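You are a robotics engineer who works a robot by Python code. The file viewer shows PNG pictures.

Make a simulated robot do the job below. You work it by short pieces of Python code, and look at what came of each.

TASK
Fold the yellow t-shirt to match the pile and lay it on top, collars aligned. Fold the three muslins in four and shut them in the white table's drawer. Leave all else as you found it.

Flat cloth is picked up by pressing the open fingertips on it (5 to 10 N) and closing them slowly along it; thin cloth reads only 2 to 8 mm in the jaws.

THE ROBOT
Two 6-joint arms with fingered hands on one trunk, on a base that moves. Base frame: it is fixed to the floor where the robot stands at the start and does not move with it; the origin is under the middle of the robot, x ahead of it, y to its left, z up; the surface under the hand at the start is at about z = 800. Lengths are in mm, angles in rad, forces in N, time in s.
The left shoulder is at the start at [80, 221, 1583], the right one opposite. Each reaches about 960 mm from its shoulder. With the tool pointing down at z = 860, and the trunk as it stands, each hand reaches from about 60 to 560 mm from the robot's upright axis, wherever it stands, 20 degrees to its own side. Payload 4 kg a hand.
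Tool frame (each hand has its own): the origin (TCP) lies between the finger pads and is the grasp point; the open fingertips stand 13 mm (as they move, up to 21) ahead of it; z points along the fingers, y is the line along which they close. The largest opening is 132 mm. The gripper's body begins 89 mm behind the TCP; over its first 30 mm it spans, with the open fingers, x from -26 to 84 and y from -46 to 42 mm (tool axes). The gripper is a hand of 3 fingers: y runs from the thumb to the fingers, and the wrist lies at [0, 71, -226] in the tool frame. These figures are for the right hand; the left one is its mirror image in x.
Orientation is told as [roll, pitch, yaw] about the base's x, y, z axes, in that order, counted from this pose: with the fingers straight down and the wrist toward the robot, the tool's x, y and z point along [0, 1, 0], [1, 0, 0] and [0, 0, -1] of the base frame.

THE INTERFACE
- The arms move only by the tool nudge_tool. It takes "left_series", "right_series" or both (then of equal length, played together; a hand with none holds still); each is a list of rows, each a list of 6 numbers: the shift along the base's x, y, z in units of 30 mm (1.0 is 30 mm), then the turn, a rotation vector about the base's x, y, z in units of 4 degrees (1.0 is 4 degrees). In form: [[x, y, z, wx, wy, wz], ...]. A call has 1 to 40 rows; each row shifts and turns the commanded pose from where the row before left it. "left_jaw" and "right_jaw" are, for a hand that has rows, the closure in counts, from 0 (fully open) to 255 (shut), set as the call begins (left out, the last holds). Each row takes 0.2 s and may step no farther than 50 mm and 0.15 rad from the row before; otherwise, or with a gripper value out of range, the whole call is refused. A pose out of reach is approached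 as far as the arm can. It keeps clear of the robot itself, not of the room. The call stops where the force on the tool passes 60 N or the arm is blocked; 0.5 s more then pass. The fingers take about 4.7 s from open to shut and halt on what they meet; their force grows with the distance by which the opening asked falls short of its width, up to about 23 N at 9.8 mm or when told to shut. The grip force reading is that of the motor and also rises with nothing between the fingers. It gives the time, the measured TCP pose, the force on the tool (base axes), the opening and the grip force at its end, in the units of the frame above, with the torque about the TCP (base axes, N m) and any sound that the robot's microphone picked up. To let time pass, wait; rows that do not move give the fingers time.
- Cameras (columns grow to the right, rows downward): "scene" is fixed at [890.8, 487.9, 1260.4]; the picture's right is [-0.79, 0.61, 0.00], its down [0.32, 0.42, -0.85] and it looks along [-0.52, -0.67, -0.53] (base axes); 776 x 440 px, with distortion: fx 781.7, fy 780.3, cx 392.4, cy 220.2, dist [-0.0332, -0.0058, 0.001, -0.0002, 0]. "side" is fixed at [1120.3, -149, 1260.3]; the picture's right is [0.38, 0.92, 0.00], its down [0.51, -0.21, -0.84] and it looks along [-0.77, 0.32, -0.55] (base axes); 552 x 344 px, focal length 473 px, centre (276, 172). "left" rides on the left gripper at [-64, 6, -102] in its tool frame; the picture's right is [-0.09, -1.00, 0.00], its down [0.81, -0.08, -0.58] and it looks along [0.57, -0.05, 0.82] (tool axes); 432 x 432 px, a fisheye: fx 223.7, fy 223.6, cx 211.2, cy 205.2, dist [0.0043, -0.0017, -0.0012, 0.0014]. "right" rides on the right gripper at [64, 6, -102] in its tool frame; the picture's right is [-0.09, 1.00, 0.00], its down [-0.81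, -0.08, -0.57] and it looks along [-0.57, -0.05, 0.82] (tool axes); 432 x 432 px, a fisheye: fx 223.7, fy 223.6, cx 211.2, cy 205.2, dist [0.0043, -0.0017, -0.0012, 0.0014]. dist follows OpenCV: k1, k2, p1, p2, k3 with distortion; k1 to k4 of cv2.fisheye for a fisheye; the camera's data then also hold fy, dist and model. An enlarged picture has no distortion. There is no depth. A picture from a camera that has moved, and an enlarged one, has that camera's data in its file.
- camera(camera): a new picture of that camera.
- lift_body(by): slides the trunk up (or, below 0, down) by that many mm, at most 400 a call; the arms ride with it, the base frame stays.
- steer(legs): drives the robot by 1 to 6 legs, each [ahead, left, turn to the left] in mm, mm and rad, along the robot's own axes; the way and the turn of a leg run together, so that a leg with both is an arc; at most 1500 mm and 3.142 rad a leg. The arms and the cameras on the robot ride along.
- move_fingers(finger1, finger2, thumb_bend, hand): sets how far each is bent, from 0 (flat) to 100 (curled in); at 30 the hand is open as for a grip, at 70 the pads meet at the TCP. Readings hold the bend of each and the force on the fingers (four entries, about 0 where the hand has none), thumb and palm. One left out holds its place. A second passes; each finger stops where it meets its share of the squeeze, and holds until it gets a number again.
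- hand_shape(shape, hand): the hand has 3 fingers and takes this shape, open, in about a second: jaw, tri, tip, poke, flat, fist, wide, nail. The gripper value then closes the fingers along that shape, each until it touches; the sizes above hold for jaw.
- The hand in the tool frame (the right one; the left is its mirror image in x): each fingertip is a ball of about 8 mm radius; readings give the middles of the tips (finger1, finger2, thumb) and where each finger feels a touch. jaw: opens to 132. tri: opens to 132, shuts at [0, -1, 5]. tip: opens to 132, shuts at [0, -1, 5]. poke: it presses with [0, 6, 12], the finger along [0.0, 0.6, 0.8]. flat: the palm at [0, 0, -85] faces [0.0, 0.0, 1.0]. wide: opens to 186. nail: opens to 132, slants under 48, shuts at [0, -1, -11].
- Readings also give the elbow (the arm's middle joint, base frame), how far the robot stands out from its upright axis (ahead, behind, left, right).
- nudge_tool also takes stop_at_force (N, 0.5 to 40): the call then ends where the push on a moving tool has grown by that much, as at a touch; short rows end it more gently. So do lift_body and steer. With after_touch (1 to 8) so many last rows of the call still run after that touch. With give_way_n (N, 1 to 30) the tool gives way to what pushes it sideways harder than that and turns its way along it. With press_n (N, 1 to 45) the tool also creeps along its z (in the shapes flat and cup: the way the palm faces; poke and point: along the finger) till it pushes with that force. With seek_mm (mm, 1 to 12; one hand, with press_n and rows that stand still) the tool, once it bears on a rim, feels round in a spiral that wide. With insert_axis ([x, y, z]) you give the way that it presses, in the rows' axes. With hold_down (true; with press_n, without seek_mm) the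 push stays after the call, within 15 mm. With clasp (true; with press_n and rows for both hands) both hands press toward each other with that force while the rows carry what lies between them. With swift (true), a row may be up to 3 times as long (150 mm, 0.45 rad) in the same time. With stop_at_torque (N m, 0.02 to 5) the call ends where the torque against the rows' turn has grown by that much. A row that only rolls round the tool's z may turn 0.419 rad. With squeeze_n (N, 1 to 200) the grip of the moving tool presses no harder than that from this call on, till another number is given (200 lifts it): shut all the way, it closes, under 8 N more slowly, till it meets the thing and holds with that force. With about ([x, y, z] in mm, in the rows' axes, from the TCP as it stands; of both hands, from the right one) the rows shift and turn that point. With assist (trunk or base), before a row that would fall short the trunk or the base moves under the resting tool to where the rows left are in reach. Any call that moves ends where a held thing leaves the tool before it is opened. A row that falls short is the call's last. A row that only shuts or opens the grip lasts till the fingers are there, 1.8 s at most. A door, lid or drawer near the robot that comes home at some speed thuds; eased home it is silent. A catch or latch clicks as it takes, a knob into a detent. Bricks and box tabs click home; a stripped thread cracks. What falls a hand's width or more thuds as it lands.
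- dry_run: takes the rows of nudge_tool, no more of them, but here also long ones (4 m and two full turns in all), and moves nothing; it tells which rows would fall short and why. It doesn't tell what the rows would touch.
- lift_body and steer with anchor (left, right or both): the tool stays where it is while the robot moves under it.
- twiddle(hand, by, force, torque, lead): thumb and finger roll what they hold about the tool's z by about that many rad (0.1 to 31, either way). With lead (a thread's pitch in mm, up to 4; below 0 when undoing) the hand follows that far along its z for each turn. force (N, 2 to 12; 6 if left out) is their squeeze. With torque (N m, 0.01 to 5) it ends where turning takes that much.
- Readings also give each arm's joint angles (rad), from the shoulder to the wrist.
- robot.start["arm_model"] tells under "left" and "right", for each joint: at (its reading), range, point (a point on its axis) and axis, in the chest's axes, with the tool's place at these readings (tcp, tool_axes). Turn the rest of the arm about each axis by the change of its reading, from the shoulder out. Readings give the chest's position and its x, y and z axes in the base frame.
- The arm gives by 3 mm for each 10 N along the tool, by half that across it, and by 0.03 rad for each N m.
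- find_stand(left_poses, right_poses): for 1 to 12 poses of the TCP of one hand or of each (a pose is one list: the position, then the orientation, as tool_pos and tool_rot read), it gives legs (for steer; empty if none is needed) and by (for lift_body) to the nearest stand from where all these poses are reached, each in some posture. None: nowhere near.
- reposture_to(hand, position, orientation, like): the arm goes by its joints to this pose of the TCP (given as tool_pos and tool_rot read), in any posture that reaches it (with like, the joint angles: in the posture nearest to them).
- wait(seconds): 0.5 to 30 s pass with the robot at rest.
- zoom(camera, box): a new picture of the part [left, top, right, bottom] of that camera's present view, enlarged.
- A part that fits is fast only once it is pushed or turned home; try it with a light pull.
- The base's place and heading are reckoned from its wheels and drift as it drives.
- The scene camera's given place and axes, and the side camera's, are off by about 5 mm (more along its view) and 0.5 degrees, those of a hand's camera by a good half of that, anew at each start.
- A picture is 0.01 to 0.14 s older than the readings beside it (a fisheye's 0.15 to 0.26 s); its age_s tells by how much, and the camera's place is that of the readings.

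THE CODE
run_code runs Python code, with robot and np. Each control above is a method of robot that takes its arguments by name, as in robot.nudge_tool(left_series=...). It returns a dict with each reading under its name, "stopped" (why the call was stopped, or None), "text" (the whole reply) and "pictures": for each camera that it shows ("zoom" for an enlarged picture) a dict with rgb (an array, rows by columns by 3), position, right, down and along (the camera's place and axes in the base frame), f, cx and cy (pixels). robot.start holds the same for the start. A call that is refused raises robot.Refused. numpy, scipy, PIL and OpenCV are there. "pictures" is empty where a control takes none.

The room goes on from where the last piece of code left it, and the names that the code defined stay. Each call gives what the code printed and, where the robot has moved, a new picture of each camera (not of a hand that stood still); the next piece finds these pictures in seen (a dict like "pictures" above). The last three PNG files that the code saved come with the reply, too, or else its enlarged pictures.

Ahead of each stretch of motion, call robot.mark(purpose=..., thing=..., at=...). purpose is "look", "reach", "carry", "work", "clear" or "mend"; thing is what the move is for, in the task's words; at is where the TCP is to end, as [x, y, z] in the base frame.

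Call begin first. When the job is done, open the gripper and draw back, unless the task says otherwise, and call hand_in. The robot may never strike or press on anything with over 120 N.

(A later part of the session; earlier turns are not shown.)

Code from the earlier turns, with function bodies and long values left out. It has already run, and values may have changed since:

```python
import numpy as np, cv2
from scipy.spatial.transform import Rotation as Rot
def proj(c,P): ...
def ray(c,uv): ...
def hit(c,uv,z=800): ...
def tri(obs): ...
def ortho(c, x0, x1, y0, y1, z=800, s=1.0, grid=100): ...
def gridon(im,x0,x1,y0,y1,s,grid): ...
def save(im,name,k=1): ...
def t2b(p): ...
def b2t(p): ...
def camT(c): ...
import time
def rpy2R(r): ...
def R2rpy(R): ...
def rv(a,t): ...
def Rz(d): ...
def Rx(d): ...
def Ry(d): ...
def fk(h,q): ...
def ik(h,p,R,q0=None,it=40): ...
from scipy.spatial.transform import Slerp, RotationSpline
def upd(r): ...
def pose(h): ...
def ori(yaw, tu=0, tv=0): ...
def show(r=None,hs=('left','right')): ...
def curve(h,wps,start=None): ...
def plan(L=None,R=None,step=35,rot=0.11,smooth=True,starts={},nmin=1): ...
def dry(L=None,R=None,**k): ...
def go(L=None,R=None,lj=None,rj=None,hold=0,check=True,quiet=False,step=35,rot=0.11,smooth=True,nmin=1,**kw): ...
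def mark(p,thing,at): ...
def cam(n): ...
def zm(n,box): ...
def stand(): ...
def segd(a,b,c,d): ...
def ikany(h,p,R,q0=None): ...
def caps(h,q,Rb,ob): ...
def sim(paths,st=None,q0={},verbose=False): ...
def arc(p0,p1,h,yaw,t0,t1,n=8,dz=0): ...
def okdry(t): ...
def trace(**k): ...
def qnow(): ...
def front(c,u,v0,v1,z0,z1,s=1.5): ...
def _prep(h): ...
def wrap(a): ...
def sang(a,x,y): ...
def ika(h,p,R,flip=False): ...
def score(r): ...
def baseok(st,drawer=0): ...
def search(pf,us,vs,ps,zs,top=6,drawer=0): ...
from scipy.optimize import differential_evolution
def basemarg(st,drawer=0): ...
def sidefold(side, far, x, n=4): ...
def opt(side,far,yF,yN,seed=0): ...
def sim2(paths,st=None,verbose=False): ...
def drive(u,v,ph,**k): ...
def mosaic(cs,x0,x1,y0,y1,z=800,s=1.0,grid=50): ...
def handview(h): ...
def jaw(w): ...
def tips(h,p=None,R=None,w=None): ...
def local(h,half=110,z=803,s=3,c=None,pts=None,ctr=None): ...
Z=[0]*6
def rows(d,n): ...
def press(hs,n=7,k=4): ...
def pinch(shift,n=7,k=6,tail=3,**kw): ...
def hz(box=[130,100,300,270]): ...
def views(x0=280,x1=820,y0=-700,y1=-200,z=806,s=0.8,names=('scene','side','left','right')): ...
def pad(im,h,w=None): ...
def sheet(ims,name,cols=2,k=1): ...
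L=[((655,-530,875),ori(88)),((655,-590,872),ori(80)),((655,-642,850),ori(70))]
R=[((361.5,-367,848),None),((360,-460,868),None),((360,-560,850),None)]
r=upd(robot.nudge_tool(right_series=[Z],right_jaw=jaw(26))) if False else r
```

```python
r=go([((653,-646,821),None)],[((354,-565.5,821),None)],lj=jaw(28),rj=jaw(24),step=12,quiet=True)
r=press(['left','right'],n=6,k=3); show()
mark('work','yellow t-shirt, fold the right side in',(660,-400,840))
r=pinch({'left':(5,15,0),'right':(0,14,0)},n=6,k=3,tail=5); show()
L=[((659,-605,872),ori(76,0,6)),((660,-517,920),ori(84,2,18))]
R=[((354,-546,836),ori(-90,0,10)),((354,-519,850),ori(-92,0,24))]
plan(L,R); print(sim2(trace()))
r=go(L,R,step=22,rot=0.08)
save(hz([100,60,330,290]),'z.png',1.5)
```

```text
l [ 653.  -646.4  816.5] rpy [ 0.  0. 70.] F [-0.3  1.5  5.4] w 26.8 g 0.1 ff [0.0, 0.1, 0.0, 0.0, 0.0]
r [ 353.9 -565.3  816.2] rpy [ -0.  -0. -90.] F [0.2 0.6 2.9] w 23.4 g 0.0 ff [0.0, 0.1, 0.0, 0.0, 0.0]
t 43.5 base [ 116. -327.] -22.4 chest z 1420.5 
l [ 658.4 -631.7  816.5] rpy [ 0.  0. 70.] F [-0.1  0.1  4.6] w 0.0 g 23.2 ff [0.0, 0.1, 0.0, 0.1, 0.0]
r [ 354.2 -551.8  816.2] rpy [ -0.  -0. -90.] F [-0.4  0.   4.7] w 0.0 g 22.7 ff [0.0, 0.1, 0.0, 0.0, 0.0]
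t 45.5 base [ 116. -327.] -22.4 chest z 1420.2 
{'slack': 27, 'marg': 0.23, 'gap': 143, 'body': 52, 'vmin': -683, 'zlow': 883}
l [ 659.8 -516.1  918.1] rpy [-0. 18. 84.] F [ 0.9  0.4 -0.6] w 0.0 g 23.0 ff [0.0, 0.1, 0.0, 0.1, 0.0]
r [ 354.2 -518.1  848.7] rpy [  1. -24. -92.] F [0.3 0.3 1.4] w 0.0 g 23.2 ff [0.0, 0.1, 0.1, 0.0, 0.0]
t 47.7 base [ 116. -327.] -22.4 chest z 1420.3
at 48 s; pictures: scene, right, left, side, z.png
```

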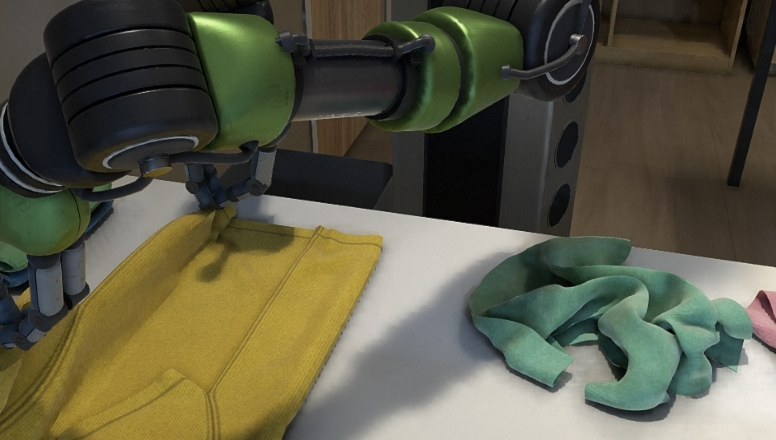

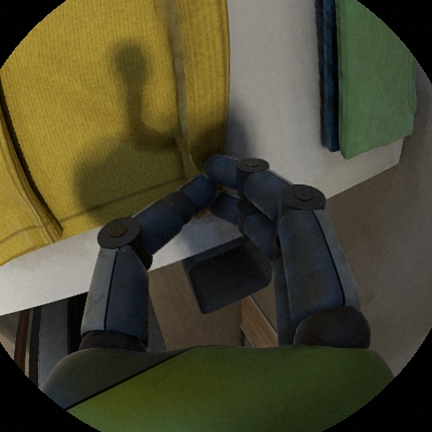

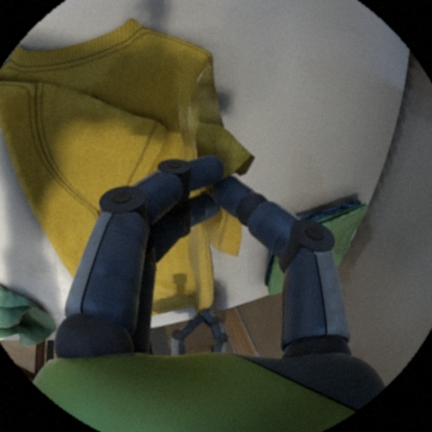

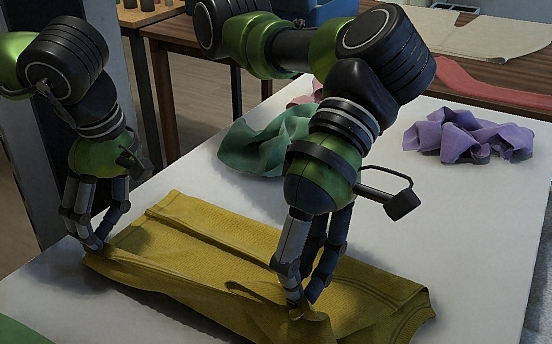

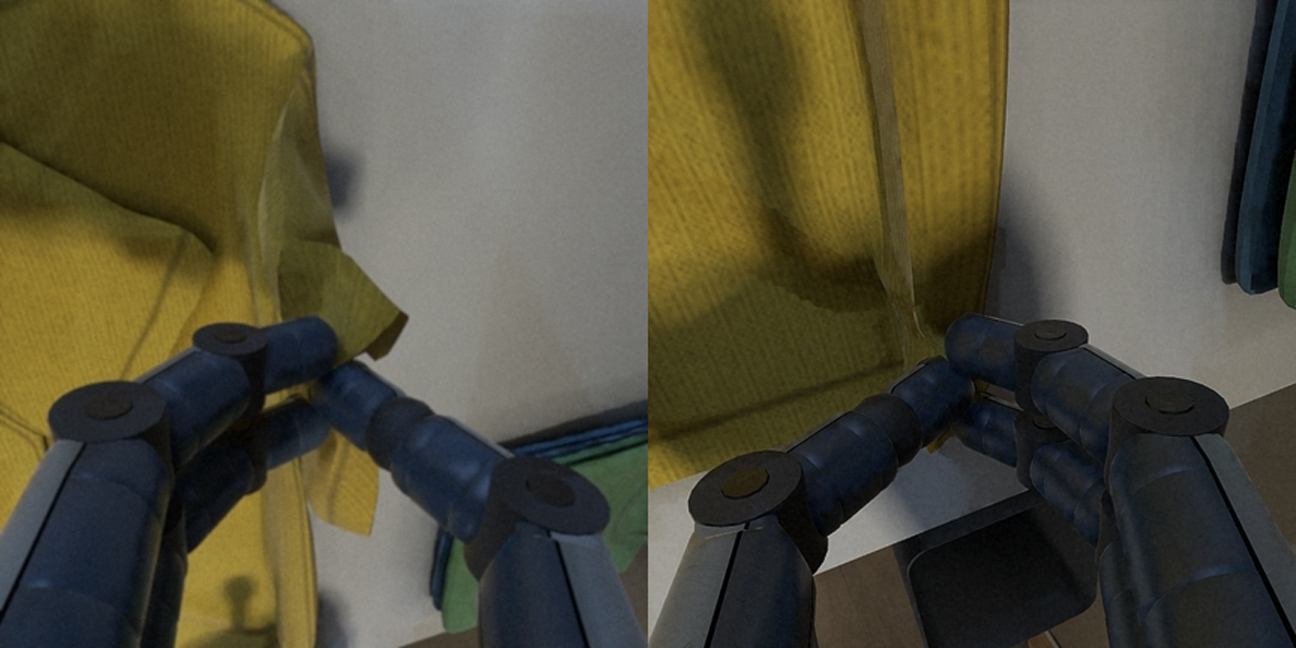

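```python
L=[((660,-440,892),ori(88,4,30)),((660,-398,848),ori(90,5,40))]
R=[((354,-495,849),ori(-94,0,35)),((354,-474,838),ori(-95,0,45))]
plan(L,R); print(sim2(trace()))
r=go(L,R,step=22,rot=0.08)
save(views(),'o.png')
```

```text
{'slack': 118, 'marg': 0.31, 'gap': 86, 'body': 41, 'vmin': -648, 'zlow': 871}
l [ 659.8 -397.6  847.8] rpy [ 7. 40. 93.] F [ 1.   1.6 -1.1] w 0.0 g 23.0 ff [0.1, 0.0, 0.0, 0.0, 0.1]
r [ 353.8 -473.7  838.4] rpy [  5. -45. -97.] F [0.3 0.9 2.6] w 0.0 g 23.0 ff [0.0, 0.1, 0.0, 0.1, 0.0]
t 50.3 base [ 116. -327.] -22.4 chest z 1420.3
at 51 s; pictures: scene, right, left, side, o.png
```

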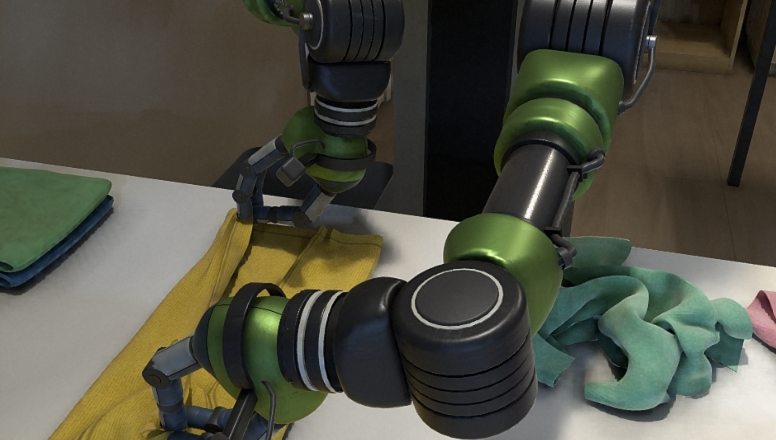

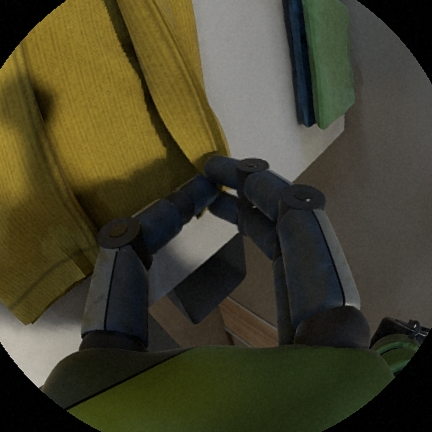

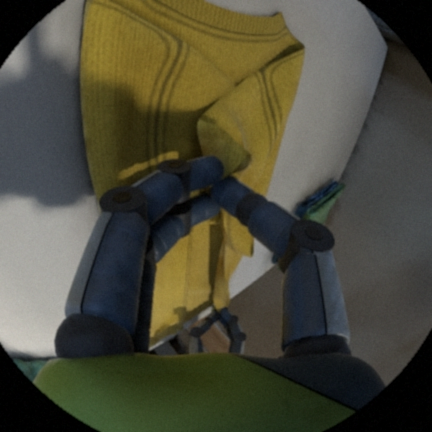

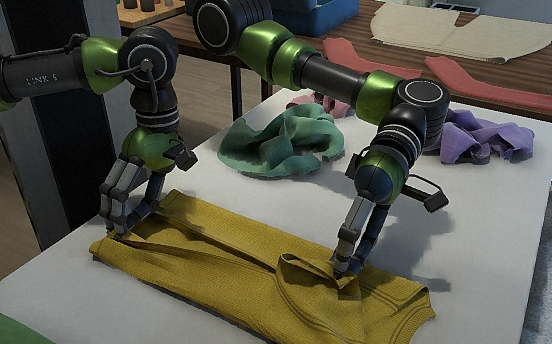

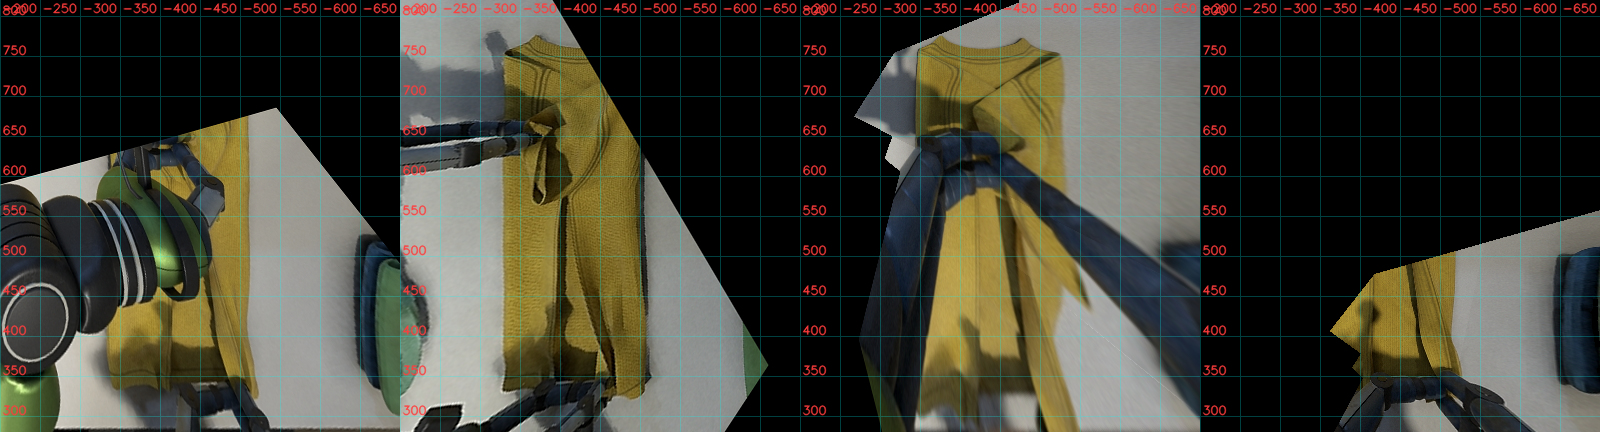

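```python
mark('clear','yellow t-shirt',(660,-320,880))
r=go([((660,-397,842),None)],[((354,-473,836),None)],lj=jaw(22),rj=jaw(20),nmin=2,hold=2,quiet=True)
L=[((660,-382,836),ori(90,2,18)),((660,-355,831.5),ori(90)),((660,-325,833),None),((660,-312,880),None)]
R=[((354,-462,832),ori(-92,0,20)),((354,-447,828),ori(-90)),((354,-430,830),None),((354,-425,880),None)]
plan(L,R); print(sim2(trace()))
r=go(L,R,step=18,rot=0.1)
save(views(),'o.png')
```

```text
{'slack': 115, 'marg': 0.31, 'gap': 85, 'body': 40, 'vmin': -648, 'zlow': 869}
l [ 660.1 -312.2  879.9] rpy [-0.  0. 90.] F [ 0.7  0.4 -0.2] w 22.4 g 0.0 ff [0.0, 0.1, 0.1, 0.0, 0.1]
r [ 353.8 -425.4  879.7] rpy [  0.  -0. -90.] F [-0.4  0.1 -0.4] w 21.1 g 0.1 ff [0.1, 0.0, 0.0, 0.0, 0.1]
t 55.5 base [ 116. -327.] -22.4 chest z 1420.3
at 55 s; pictures: scene, right, left, side, o.png
```

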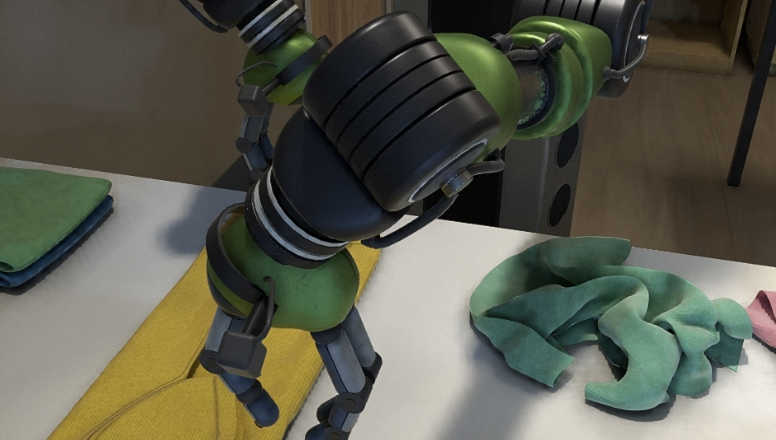

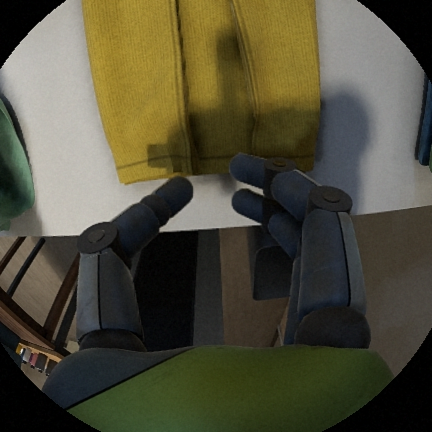

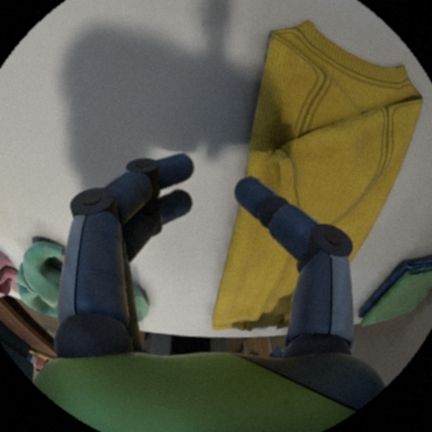

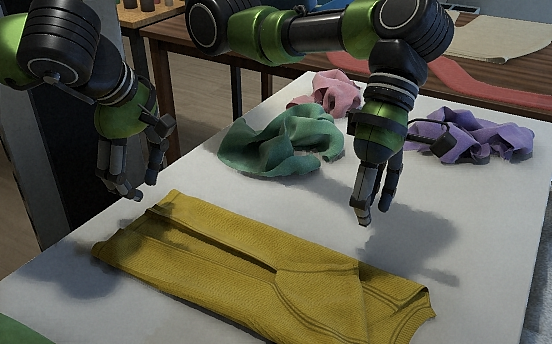

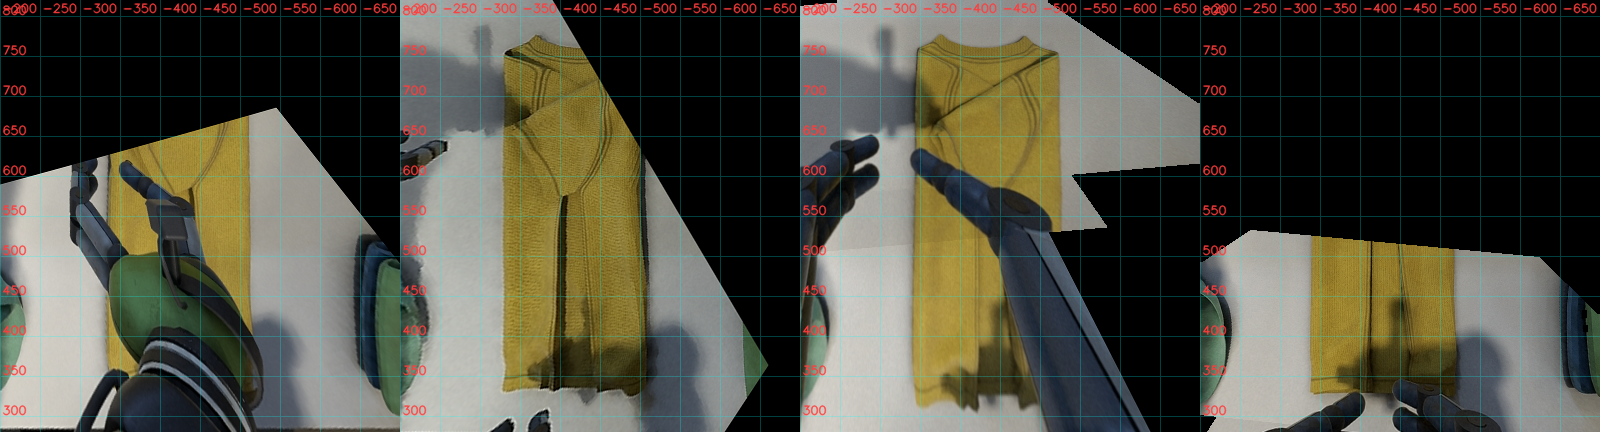

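```python
def lerp_path(keys,n=2):
    o=[]
    for (p,R),(q,S) in zip(keys[:-1],keys[1:]):
        sl=Slerp([0,1],Rot.from_matrix([R,S]))
        for s in np.arange(n)/n: o.append((np.array(p)*(1-s)+np.array(q)*s,sl(s).as_matrix()))
    return o+[(np.array(keys[-1][0],float),keys[-1][1])]
def carry(x,uc,vf,hw=68):
    # x: per hand yaw0, (yaw,tu,tv) hanging, (yaw,tu,tv) end
    o={}
    for h,s,y in (('left',1,x[:7]),('right',-1,x[7:])):
        o[h]=lerp_path([((uc+s*hw,vf+10,820),ori(y[0])),((uc+s*hw,vf+60,1060),ori(*y[1:4])),((429+s*hw,-835,1062),ori(*y[1:4])),((429+s*hw,-665,860),ori(*y[4:7]))],2)
    return o
def optc(yR,seed=0,fix=None):
    def f(z):
        st=fix or z[:4]; x=z[6:]; r=sim2(carry(x,z[4],z[5]),st)
        s=min(r['slack']/30,r['marg']/0.15,r['gap']/35,(r['body']+10)/35,(r['vmin']+925)/40,1.0,1+basemarg(st)/30)
        pen=0.004*(abs(x[0]-90)+abs(x[7]-yR))+0.002*(abs(x[1]-90)+abs(x[8]-yR)+abs(x[4]-90)+abs(x[11]-yR))+0.002*(abs(x[2])+abs(x[5])+abs(x[9])+abs(x[12]))+0.002*(abs(x[6]-40)+abs(x[13]-40))
        return -s+pen
    hb=lambda y:[(y-30,y+30),(y-45,y+45),(-45,25),(-10,60),(y-45,y+45),(-45,25),(0,55)]
    b=[(60,200),(-520,-200),(-80,0),(1380,1583),(620,680),(-620,-300)]+hb(90)+hb(yR)
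    r=differential_evolution(f,b,popsize=4,maxiter=45,seed=seed,polish=False,tol=0)
    print(yR,round(r.fun,2),r.x.round().astype(int).tolist(),sim2(carry(r.x[6:],r.x[4],r.x[5]),fix or r.x[:4])); return r
t=time.time(); rc=[optc(-90),optc(90)]; print(time.time()-t)
```

```text
-90 -0.2 [121, -299, -30, 1504, 650, -466, 89, 90, 0, 32, 89, 2, 44, -119, -94, -27, 43, -90, -12, 40] {'slack': 54, 'marg': 0.3, 'gap': 15, 'body': 26, 'vmin': -849, 'zlow': 887}
90 -0.55 [153, -265, -34, 1455, 622, -612, 74, 83, 1, 52, 69, -12, 38, 114, 108, 0, 9, 93, -9, 19] {'slack': 36, 'marg': 0.15, 'gap': 32, 'body': 49, 'vmin': -865, 'zlow': 887}
60.483253955841064
at 55 s; pictures: none, as the robot has not moved
```

```python
def half(x,uc,vh,hw=68):
    o={}
    for h,s,y in (('left',1,x[:4]),('right',-1,x[4:])):
        A=arc((uc+s*hw,vh+25,820),(uc+s*hw,vh+410,840),170,0,(0,0),(0,0),4)
        o[h]=[(p,ori(y[0]+(y[1]-y[0])*i/4,y[2]*min(1,i/2),y[3]*i/4)) for i,(p,_) in enumerate(A)]
    return o
def sc2(r): return min(r['slack']/30,r['marg']/0.15,r['gap']/35,(r['body']+10)/35,(r['vmin']+925)/40,(r['zlow']-815)/25,1.0)
def opth(st,uc,vh,yR,seed=0):
    def f(x):
        r=sim2(half(x,uc,vh),st)
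        return -sc2(r)+0.004*(abs(x[0]-90)+abs(x[4]-yR))+0.002*(abs(x[1]-90)+abs(x[5]-yR)+abs(x[2])+abs(x[6]))+0.003*(80-x[3]-x[7])
    hb=lambda y:[(y-30,y+30),(y-45,y+45),(-35,25),(0,40)]
    r=differential_evolution(f,hb(90)+hb(yR),popsize=4,maxiter=22,seed=seed,polish=False,tol=0)
    print('half',st,uc,vh,yR,round(r.fun,2),r.x.round().astype(int).tolist(),sim2(half(r.x,uc,vh),st)); return r
t=time.time()
for st,uc,vh in [((116,-327,-22.4,1420),630,-600),((155,-275,-34,1455),630,-680),((160,-300,-25,1440),630,-640),((170,-300,-40,1480),630,-720)]:
    print(basemarg(st))
    for yR in (90,-90): opth(st,uc,vh,yR)
print(time.time()-t)
```

```text
37.91575543665715
half (116, -327, -22.4, 1420) 630 -600 90 0.53 [79, 107, -14, 36, 116, 134, 7, 0] {'slack': 20, 'marg': 0.03, 'gap': -3, 'body': 34, 'vmin': -625, 'zlow': 881}
half (116, -327, -22.4, 1420) 630 -600 -90 -0.17 [81, 90, -2, 39, -119, -100, -1, 13] {'slack': 47, 'marg': 0.13, 'gap': 15, 'body': 36, 'vmin': -699, 'zlow': 882}
-5.091970832882993
half (155, -275, -34, 1455) 630 -680 90 -0.04 [92, 96, -2, 40, 109, 135, 13, 1] {'slack': 19, 'marg': 0.12, 'gap': 13, 'body': 28, 'vmin': -703, 'zlow': 880}
half (155, -275, -34, 1455) 630 -680 -90 -0.21 [87, 91, -4, 33, -120, -96, -9, 19] {'slack': 16, 'marg': 0.3, 'gap': 16, 'body': 31, 'vmin': -778, 'zlow': 887}
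3.3858354677900593
half (160, -300, -25, 1440) 630 -640 90 0.18 [81, 98, -14, 40, 117, 135, 5, 0] {'slack': 33, 'marg': 0.08, 'gap': 8, 'body': 26, 'vmin': -666, 'zlow': 877}
half (160, -300, -25, 1440) 630 -640 -90 -0.23 [90, 97, 2, 38, -120, -91, -4, 15] {'slack': 40, 'marg': 0.24, 'gap': 16, 'body': 34, 'vmin': -738, 'zlow': 883}
-28.027525927898864
half (170, -300, -40, 1480) 630 -720 90 0.02 [85, 83, 20, 40, 100, 135, -21, 1] {'slack': 17, 'marg': 0.11, 'gap': 12, 'body': 12, 'vmin': -743, 'zlow': 871}
half (170, -300, -40, 1480) 630 -720 -90 -0.25 [89, 90, 14, 39, -120, -90, 0, 22] {'slack': 20, 'marg': 0.21, 'gap': 16, 'body': 27, 'vmin': -818, 'zlow': 876}
29.122682332992554
at 55 s; pictures: none, as the robot has not moved
```

```python
def dry_keys(keys,st=None,txt=True):
    # keys: {hand:[(p,R),...]} in table frame as if the robot stood at st; one long row per key
    s0=stand(); st=st or s0; M=Rz(s0[2])@Rz(st[2]).T; a={}
    for h,ks in keys.items():
        p,R=pose(h); rws=[]
        for q,S in ks:
            q=M@(np.array(q,float)-[st[0],st[1],st[3]])+[s0[0],s0[1],s0[3]]; S=M@S
            rws.append(list(t2b(q-p)/30)+list(t2b(Rot.from_matrix(S@R.T).as_rotvec())/np.radians(4))); p,R=q,S
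        a[h+'_series']=np.round(rws,5).tolist()
    r=robot.dry_run(**a); t=' | '.join(l for l in r['text'].split('\n') if 'fingertips' not in l)
    if txt: print(t[:700])
    return t
H=half([81,90,-2,39,-119,-100,-1,13],630,-600)
pre={'left':[((720,-400,900),ori(85))],'right':[((450,-520,900),ori(-110))]}
dry_keys({h:pre[h]+H[h] for h in H})
H=half([90,90,0,40,-90,-90,0,35],630,-600); print(sim2(H))
dry_keys({h:pre[h]+H[h] for h in H})
H=half([90,90,0,35,-110,-100,-8,25],630,-600); print(sim2(H))
dry_keys({h:pre[h]+H[h] for h in H})
```

```text
every row is in reach
{'slack': -9, 'marg': 0.06, 'gap': -32, 'body': 40, 'vmin': -708, 'zlow': 880}
right hand would fall short: row 6 (row 6: the arm would meet the other arm; short by 37.0 mm and 0.035 rad; the last pose is in reach with the trunk moved by -100.0 mm; with assist the robot looks for a place from which the rows are in reach)
{'slack': 45, 'marg': 0.14, 'gap': -25, 'body': 29, 'vmin': -703, 'zlow': 886}
every row is in reach
at 55 s; pictures: scene, side
```

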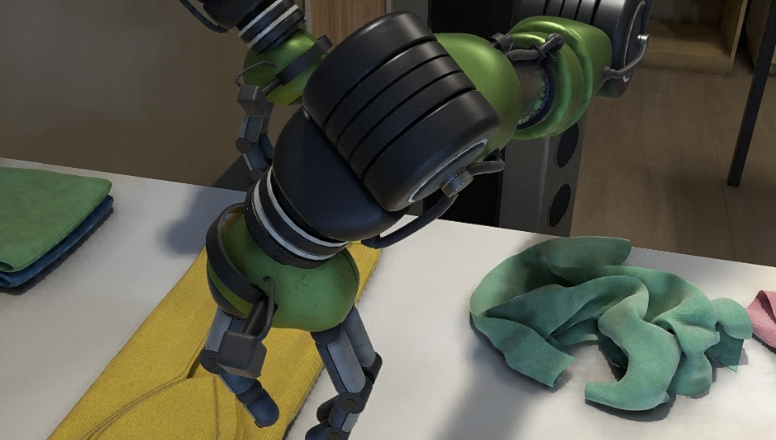

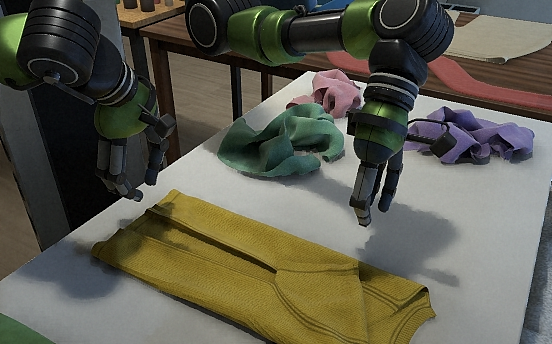

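```python
def optc2(st,uc,vf,seed=0):
    def f(z):
        s_=(st[0],st[1],st[2],z[0]); x=z[1:]; r=sim2(carry(x,uc,vf),s_); r['gap']+=20
        pen=0.004*(abs(x[0]-90)+abs(x[7]+90))+0.002*(abs(x[1]-90)+abs(x[8]+90)+abs(x[4]-90)+abs(x[11]+90))+0.002*(abs(x[2])+abs(x[5])+abs(x[9])+abs(x[12]))+0.002*(abs(x[6]-40)+abs(x[13]-40))
        return -sc2(r)+pen
    hb=lambda y:[(y-30,y+30),(y-45,y+45),(-45,25),(-10,60),(y-45,y+45),(-45,25),(0,55)]
    r=differential_evolution(f,[(1400,1520)]+hb(90)+hb(-90),popsize=4,maxiter=45,seed=seed,polish=False,tol=0)
    print(round(r.fun,2),r.x.round().astype(int).tolist(),sim2(carry(r.x[1:],uc,vf),(st[0],st[1],st[2],r.x[0]))); return r
rc=optc2(stand(),625,-378)
def slide_path(C0,C1,ang,offs,oris,thumbs,z,n=10):
    o={}
    for h in offs:
        o[h]=[]
        for s in np.linspace(0,1,n+1):
            c=np.array(C0)*(1-s)+np.array(C1)*s; t=np.r_[c+(Rz(ang*s)[:2,:2]@offs[h]),z]
            o[h].append((t-oris[h]@thumbs[h],oris[h]))
    return o
oris={'left':ori(90,0,-15),'right':ori(-100,2.6,15)}; th={h:np.array([0,-29,4.]) for h in oris}
SP=slide_path((552,-431),(625,-376),90,{'left':np.array([176,63.]),'right':np.array([-197,-64.])},oris,th,815)
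print(sim2(SP)); dry_keys(SP)
```

```text
-0.73 [1501, 91, 93, 2, 51, 91, 13, 33, -119, -110, -12, 40, -100, 0, 47] {'slack': 68, 'marg': 0.22, 'gap': 15, 'body': 25, 'vmin': -847, 'zlow': 887}
{'slack': 39, 'marg': 0.3, 'gap': 204, 'body': 26, 'vmin': -694, 'zlow': 889}
every row is in reach
at 55 s; pictures: scene, side
```

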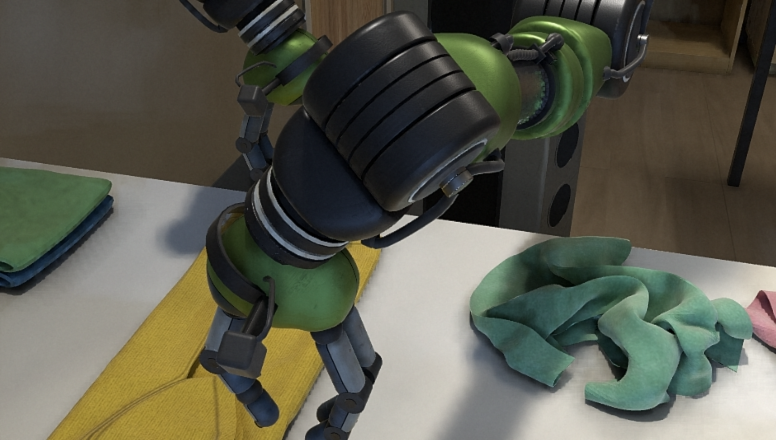

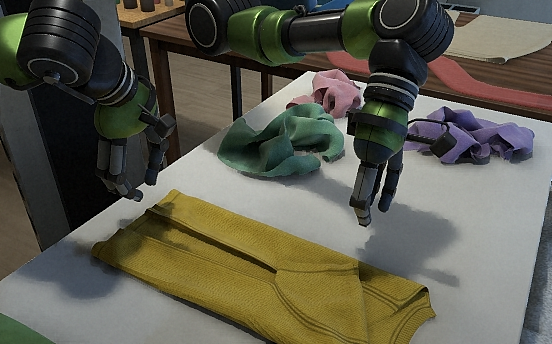

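```python
mark('reach','yellow t-shirt, opposite corners of the strip',SP['left'][0][0])
up=lambda k,dz:(k[0]+[0,0,dz],k[1])
r=go([up(SP['left'][0],35),up(SP['left'][0],6)],[up(SP['right'][0],35),up(SP['right'][0],6)],lj=jaw(40),rj=jaw(40),step=25,quiet=True)
r=press(['left','right'],n=3,k=3); show()
dz={h:pose(h)[0][2]-SP[h][0][0][2] for h in SP}
mark('work','yellow t-shirt, turn it to the way of the pile',SP['left'][-1][0])
r=go([up(k,dz['left']) for k in SP['left'][1:4]],[up(k,dz['right']) for k in SP['right'][1:4]],step=16,press_n=3)
```

```text
l [ 727.7 -340.2  829.3] rpy [  0. -15.  90.] F [-0.2  0.3  0.6] w 38.7 g 0.1 ff [0.0, 0.0, 0.1, 0.1, 0.2]
r [ 350.6 -522.1  831.7] rpy [  -0.  -15. -100.] F [0.1 0.3 1.1] w 39.5 g 0.1 ff [0.0, 0.0, 0.0, 0.1, 0.0]
t 58.2 base [ 116. -327.] -22.4 chest z 1420.3 
l [ 702.3 -250.8  827.7] rpy [ -0. -15.  90.] F [ 0.1 -0.4  0.4] w 38.7 g 0.1 ff [0.1, 0.1, 0.0, 0.0, 0.0]
r [ 423.1 -586.   836.4] rpy [  -0.  -15. -100.] F [-0.3  0.2  0.6] w 39.5 g 0.3 ff [0.0, 0.0, 0.0, 0.0, 0.0]
t 60.1 base [ 116. -327.] -22.4 chest z 1420.3
at 60 s; pictures: scene, right, left, side
```

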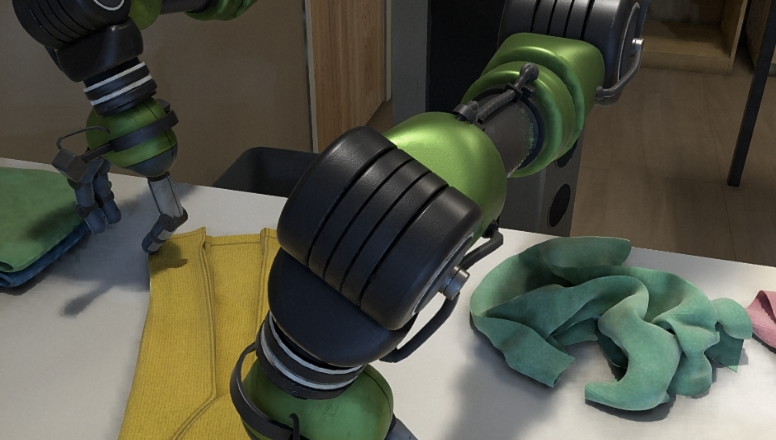

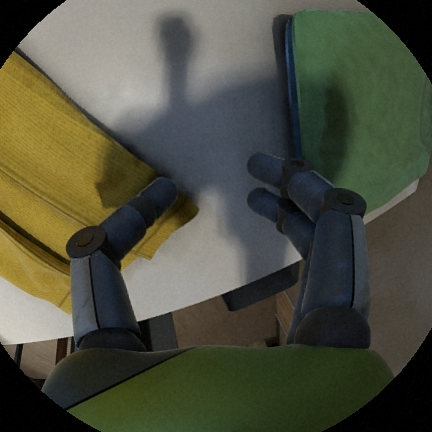

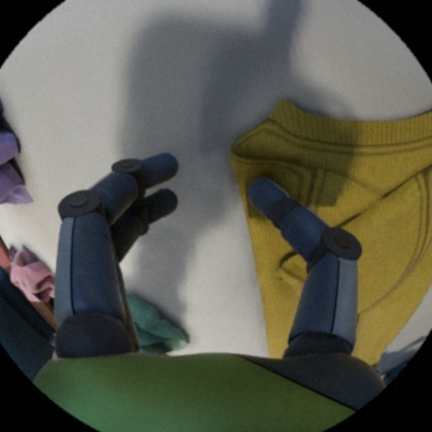

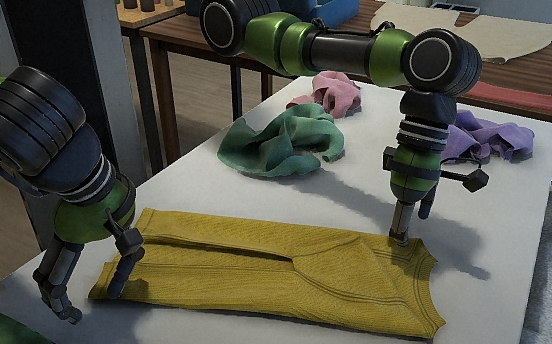

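```python
print(r['text'][:400])
def views(x0=280,x1=820,y0=-700,y1=-200,z=806,s=0.8,names=('scene','side','left','right'),dots=True):
    o=[]
    for n in names:
        im=ortho(cam(n),x0,x1,y0,y1,z,s,50) if n in('scene','side') else mosaic(handview(n)[::-1],x0,x1,y0,y1,z,s)
        if dots:
            for h in ('left','right'):
                for t in tips(h): cv2.circle(im,(int((y1-t[1])*s),int((x1-t[0])*s)),max(2,int(5*s)),(255,0,0),1)
        o.append(im)
    return o
sheet(views(280,850,-720,-120,s=1.2),'o.png')
print(tips('left').round(),tips('right').round())
```

```text
time: 60.1
left_tool_pos: [711.8, 222.4, 827.7]
left_tool_rot: [-0.003, -0.26, 2.215]
left_wrist_force: [0.3, -0.3, 0.4]
left_ft_torque: [0.03, 0.03, -0.01]
left_width: 38.7
left_grasp_force: 0.1
left_shape: jaw
left_bend: [58.0, 58.0, 58.0]
left_finger forces: [0.1, 0.1, 0.0, 0.0, 0.0, 0.0]
left_fingertips: [[-12.5, 28.6, 5.6], [12.2, 27.7, 5.0], [1.1, -29.0, 3.5]]
left_joint angles: [0.194, 0.14
[[ 715. -222.  830.]
 [ 690. -223.  830.]
 [ 701. -278.  817.]] [[ 430. -616.  839.]
 [ 406. -612.  839.]
 [ 428. -559.  825.]]
at 60 s; pictures: o.png
```

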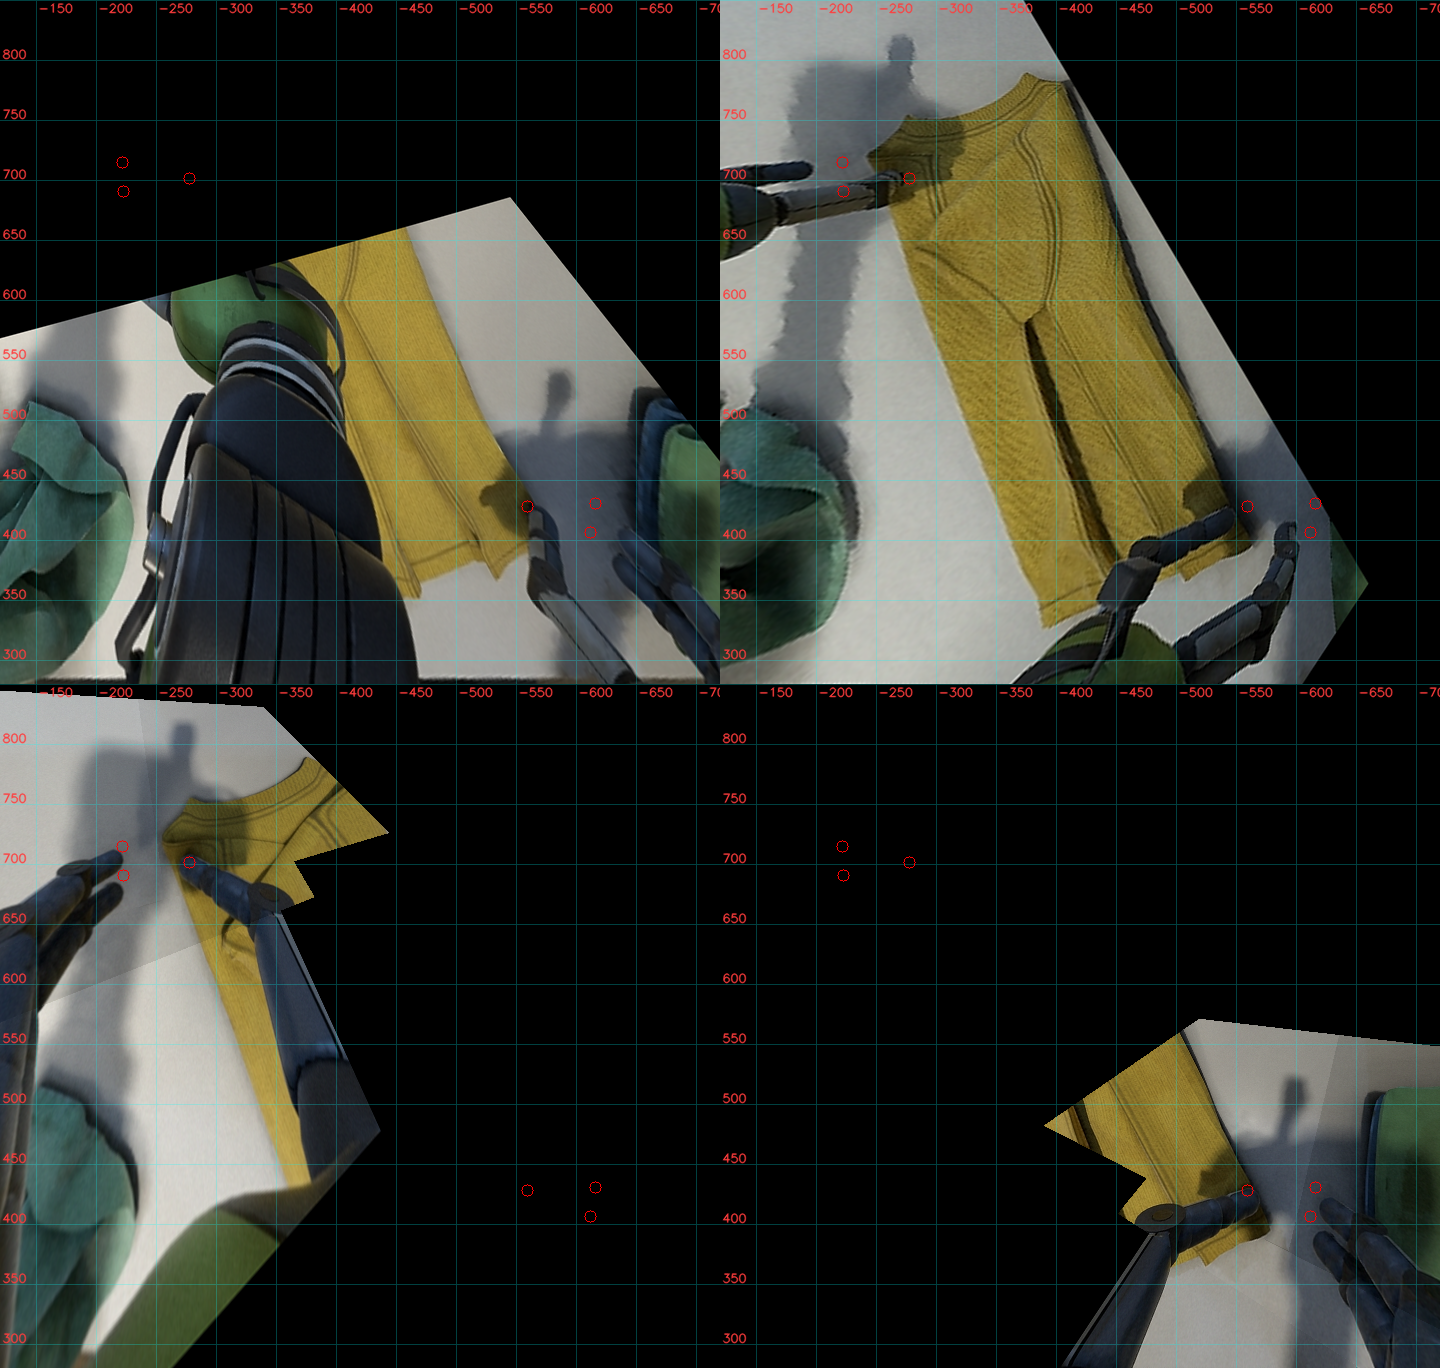

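```python
C=np.array([566,-408.]); tL=tips('left')[2][:2]; tR=np.array([413,-537.])
SP=slide_path(C,(625,-376),68,{'left':tL-C,'right':tR-C},oris,th,813.5,n=8); print(sim2(SP))
r=go([up(SP['left'][0],2),SP['left'][0]],[up(SP['right'][0],10),SP['right'][0]],step=10,hold=1)
print(tips('left').round(),tips('right').round())
```

```text
{'slack': 40, 'marg': 0.3, 'gap': 261, 'body': 24, 'vmin': -684, 'zlow': 888}
l [ 700.6 -251.   825.5] rpy [ -0. -15.  90.] F [0.6 0.2 1.8] w 39.0 g 0.1 ff [0.1, 0.1, 0.0, 0.0, 0.0]
r [ 408.  -563.4  825.3] rpy [   0.  -15. -100.] F [0.2 0.3 3.3] w 39.5 g 0.0 ff [0.0, 0.0, 0.1, 0.0, 0.1]
t 61.4 base [ 116. -327.] -22.4 chest z 1420.4 
[[ 713. -222.  828.]
 [ 688. -223.  828.]
 [ 700. -278.  815.]] [[ 415. -594.  828.]
 [ 391. -590.  828.]
 [ 413. -537.  814.]]
at 62 s; pictures: scene, right, side
```

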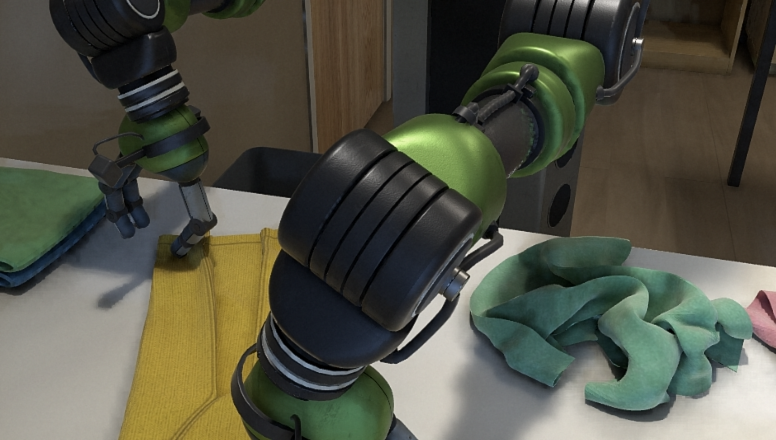

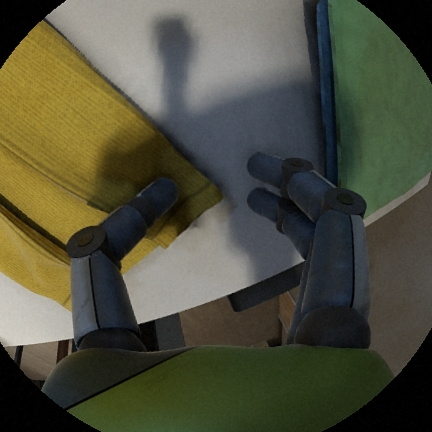

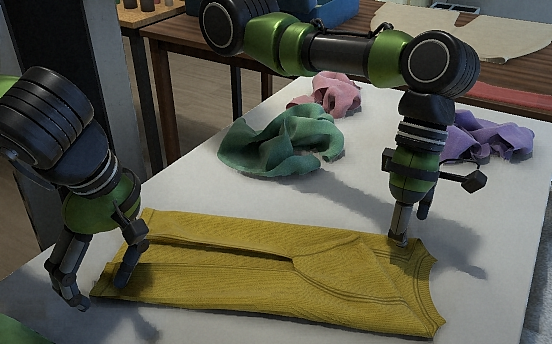

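```python
print([k[0][:2].round().tolist() for k in SP['right']])
dz={h:pose(h)[0][2]-SP[h][0][0][2] for h in SP}
r=go([up(k,dz['left']-0.3) for k in SP['left'][1:]],[up(k,dz['right']) for k in SP['right'][1:]],step=20)
sheet(views(450,850,-700,-100,s=1.2),'o.png')
```

```text
[[408.0, -564.0], [436.0, -581.0], [467.0, -595.0], [501.0, -605.0], [536.0, -611.0], [573.0, -613.0], [610.0, -611.0], [646.0, -604.0], [683.0, -593.0]]
l [ 555.4 -174.6  825.3] rpy [ -0. -15.  90.] F [1.4 0.3 2.1] w 39.8 g 0.0 ff [0.0, 0.0, 0.0, 0.0, 0.0]
r [ 682.8 -591.8  825.5] rpy [  -0.  -16. -100.] F [-1.4 -0.1  3.6] w 40.3 g 0.1 ff [0.1, 0.0, 0.0, 0.0, 0.0]
t 65.2 base [ 116. -327.] -22.4 chest z 1420.3
at 65 s; pictures: scene, right, left, side, o.png
```

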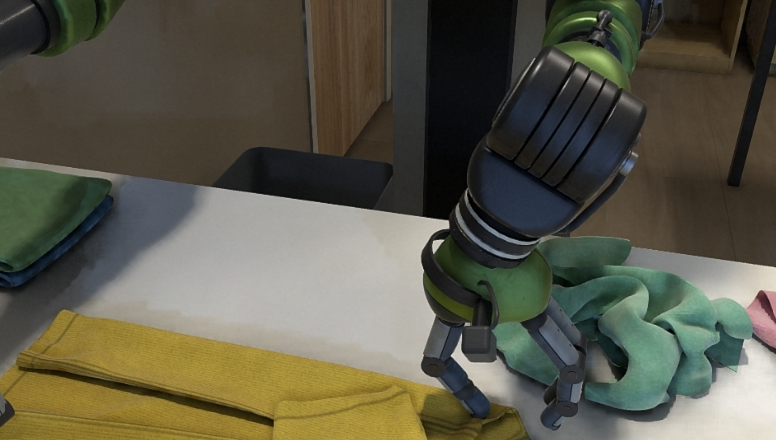

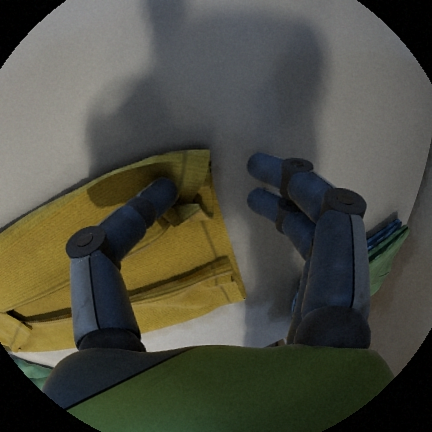

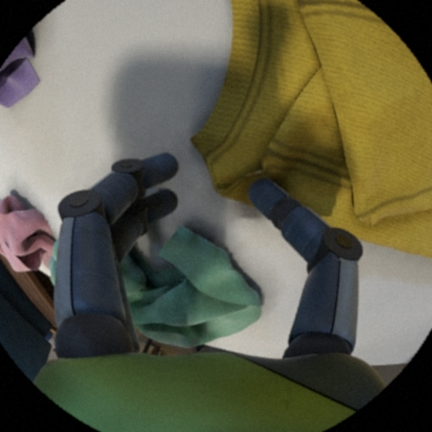

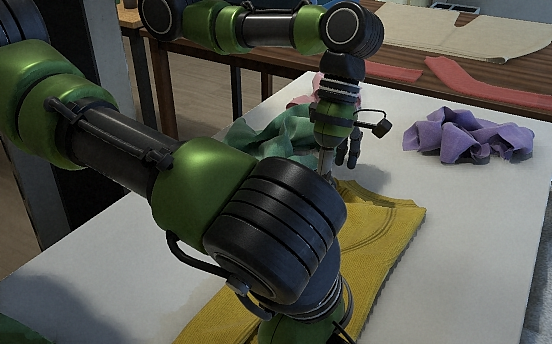

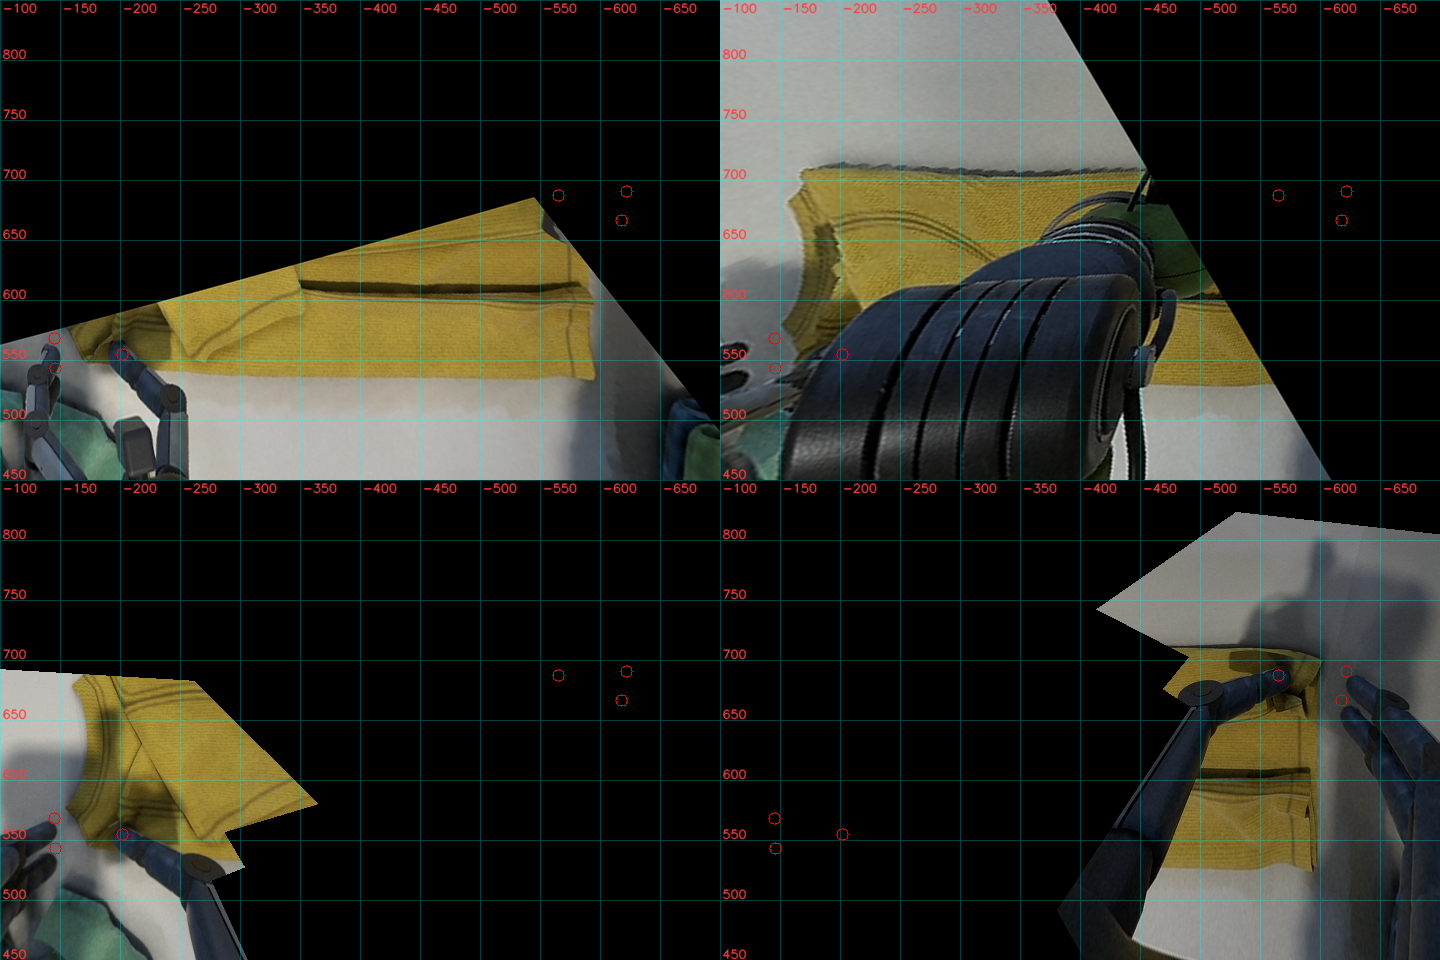

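```python
mark('reach','yellow t-shirt, hem corners',(686,-576,852))
pl,Rl=pose('left'); pr,Rr=pose('right')
L=[(pl+[0,0,35],Rl),((630,-370,890),ori(88,0,-5)),((686,-576,852),ori(85))]
R=[(pr+[0,0,35],Rr),((575,-590,875),ori(-110,0,4)),((550,-576,852),ori(-112))]
plan(L,R); print(sim2(trace()))
r=go(L,R,step=35)
sheet([local('left',pts=tips('left',w=30)),local('right',pts=tips('right',w=30)),zm('side',[250,140,480,300]),zm('scene',[0,290,260,440])],'o.png')
```

```text
{'slack': 39, 'marg': 0.21, 'gap': 8, 'body': 24, 'vmin': -705, 'zlow': 888}
l [ 685.6 -576.   851. ] rpy [ 0. -0. 85.] F [0.7 0.9 0.3] w 39.3 g 0.2 ff [0.1, 0.1, 0.0, 0.0, 0.0]
r [ 549.7 -577.   851.1] rpy [   0.    0. -112.] F [-0.5  0.1  0.3] w 39.8 g 0.2 ff [0.0, 0.0, 0.0, 0.1, 0.1]
t 69.2 base [ 116. -327.] -22.4 chest z 1420.3
at 69 s; pictures: scene, right, left, side, o.png
```

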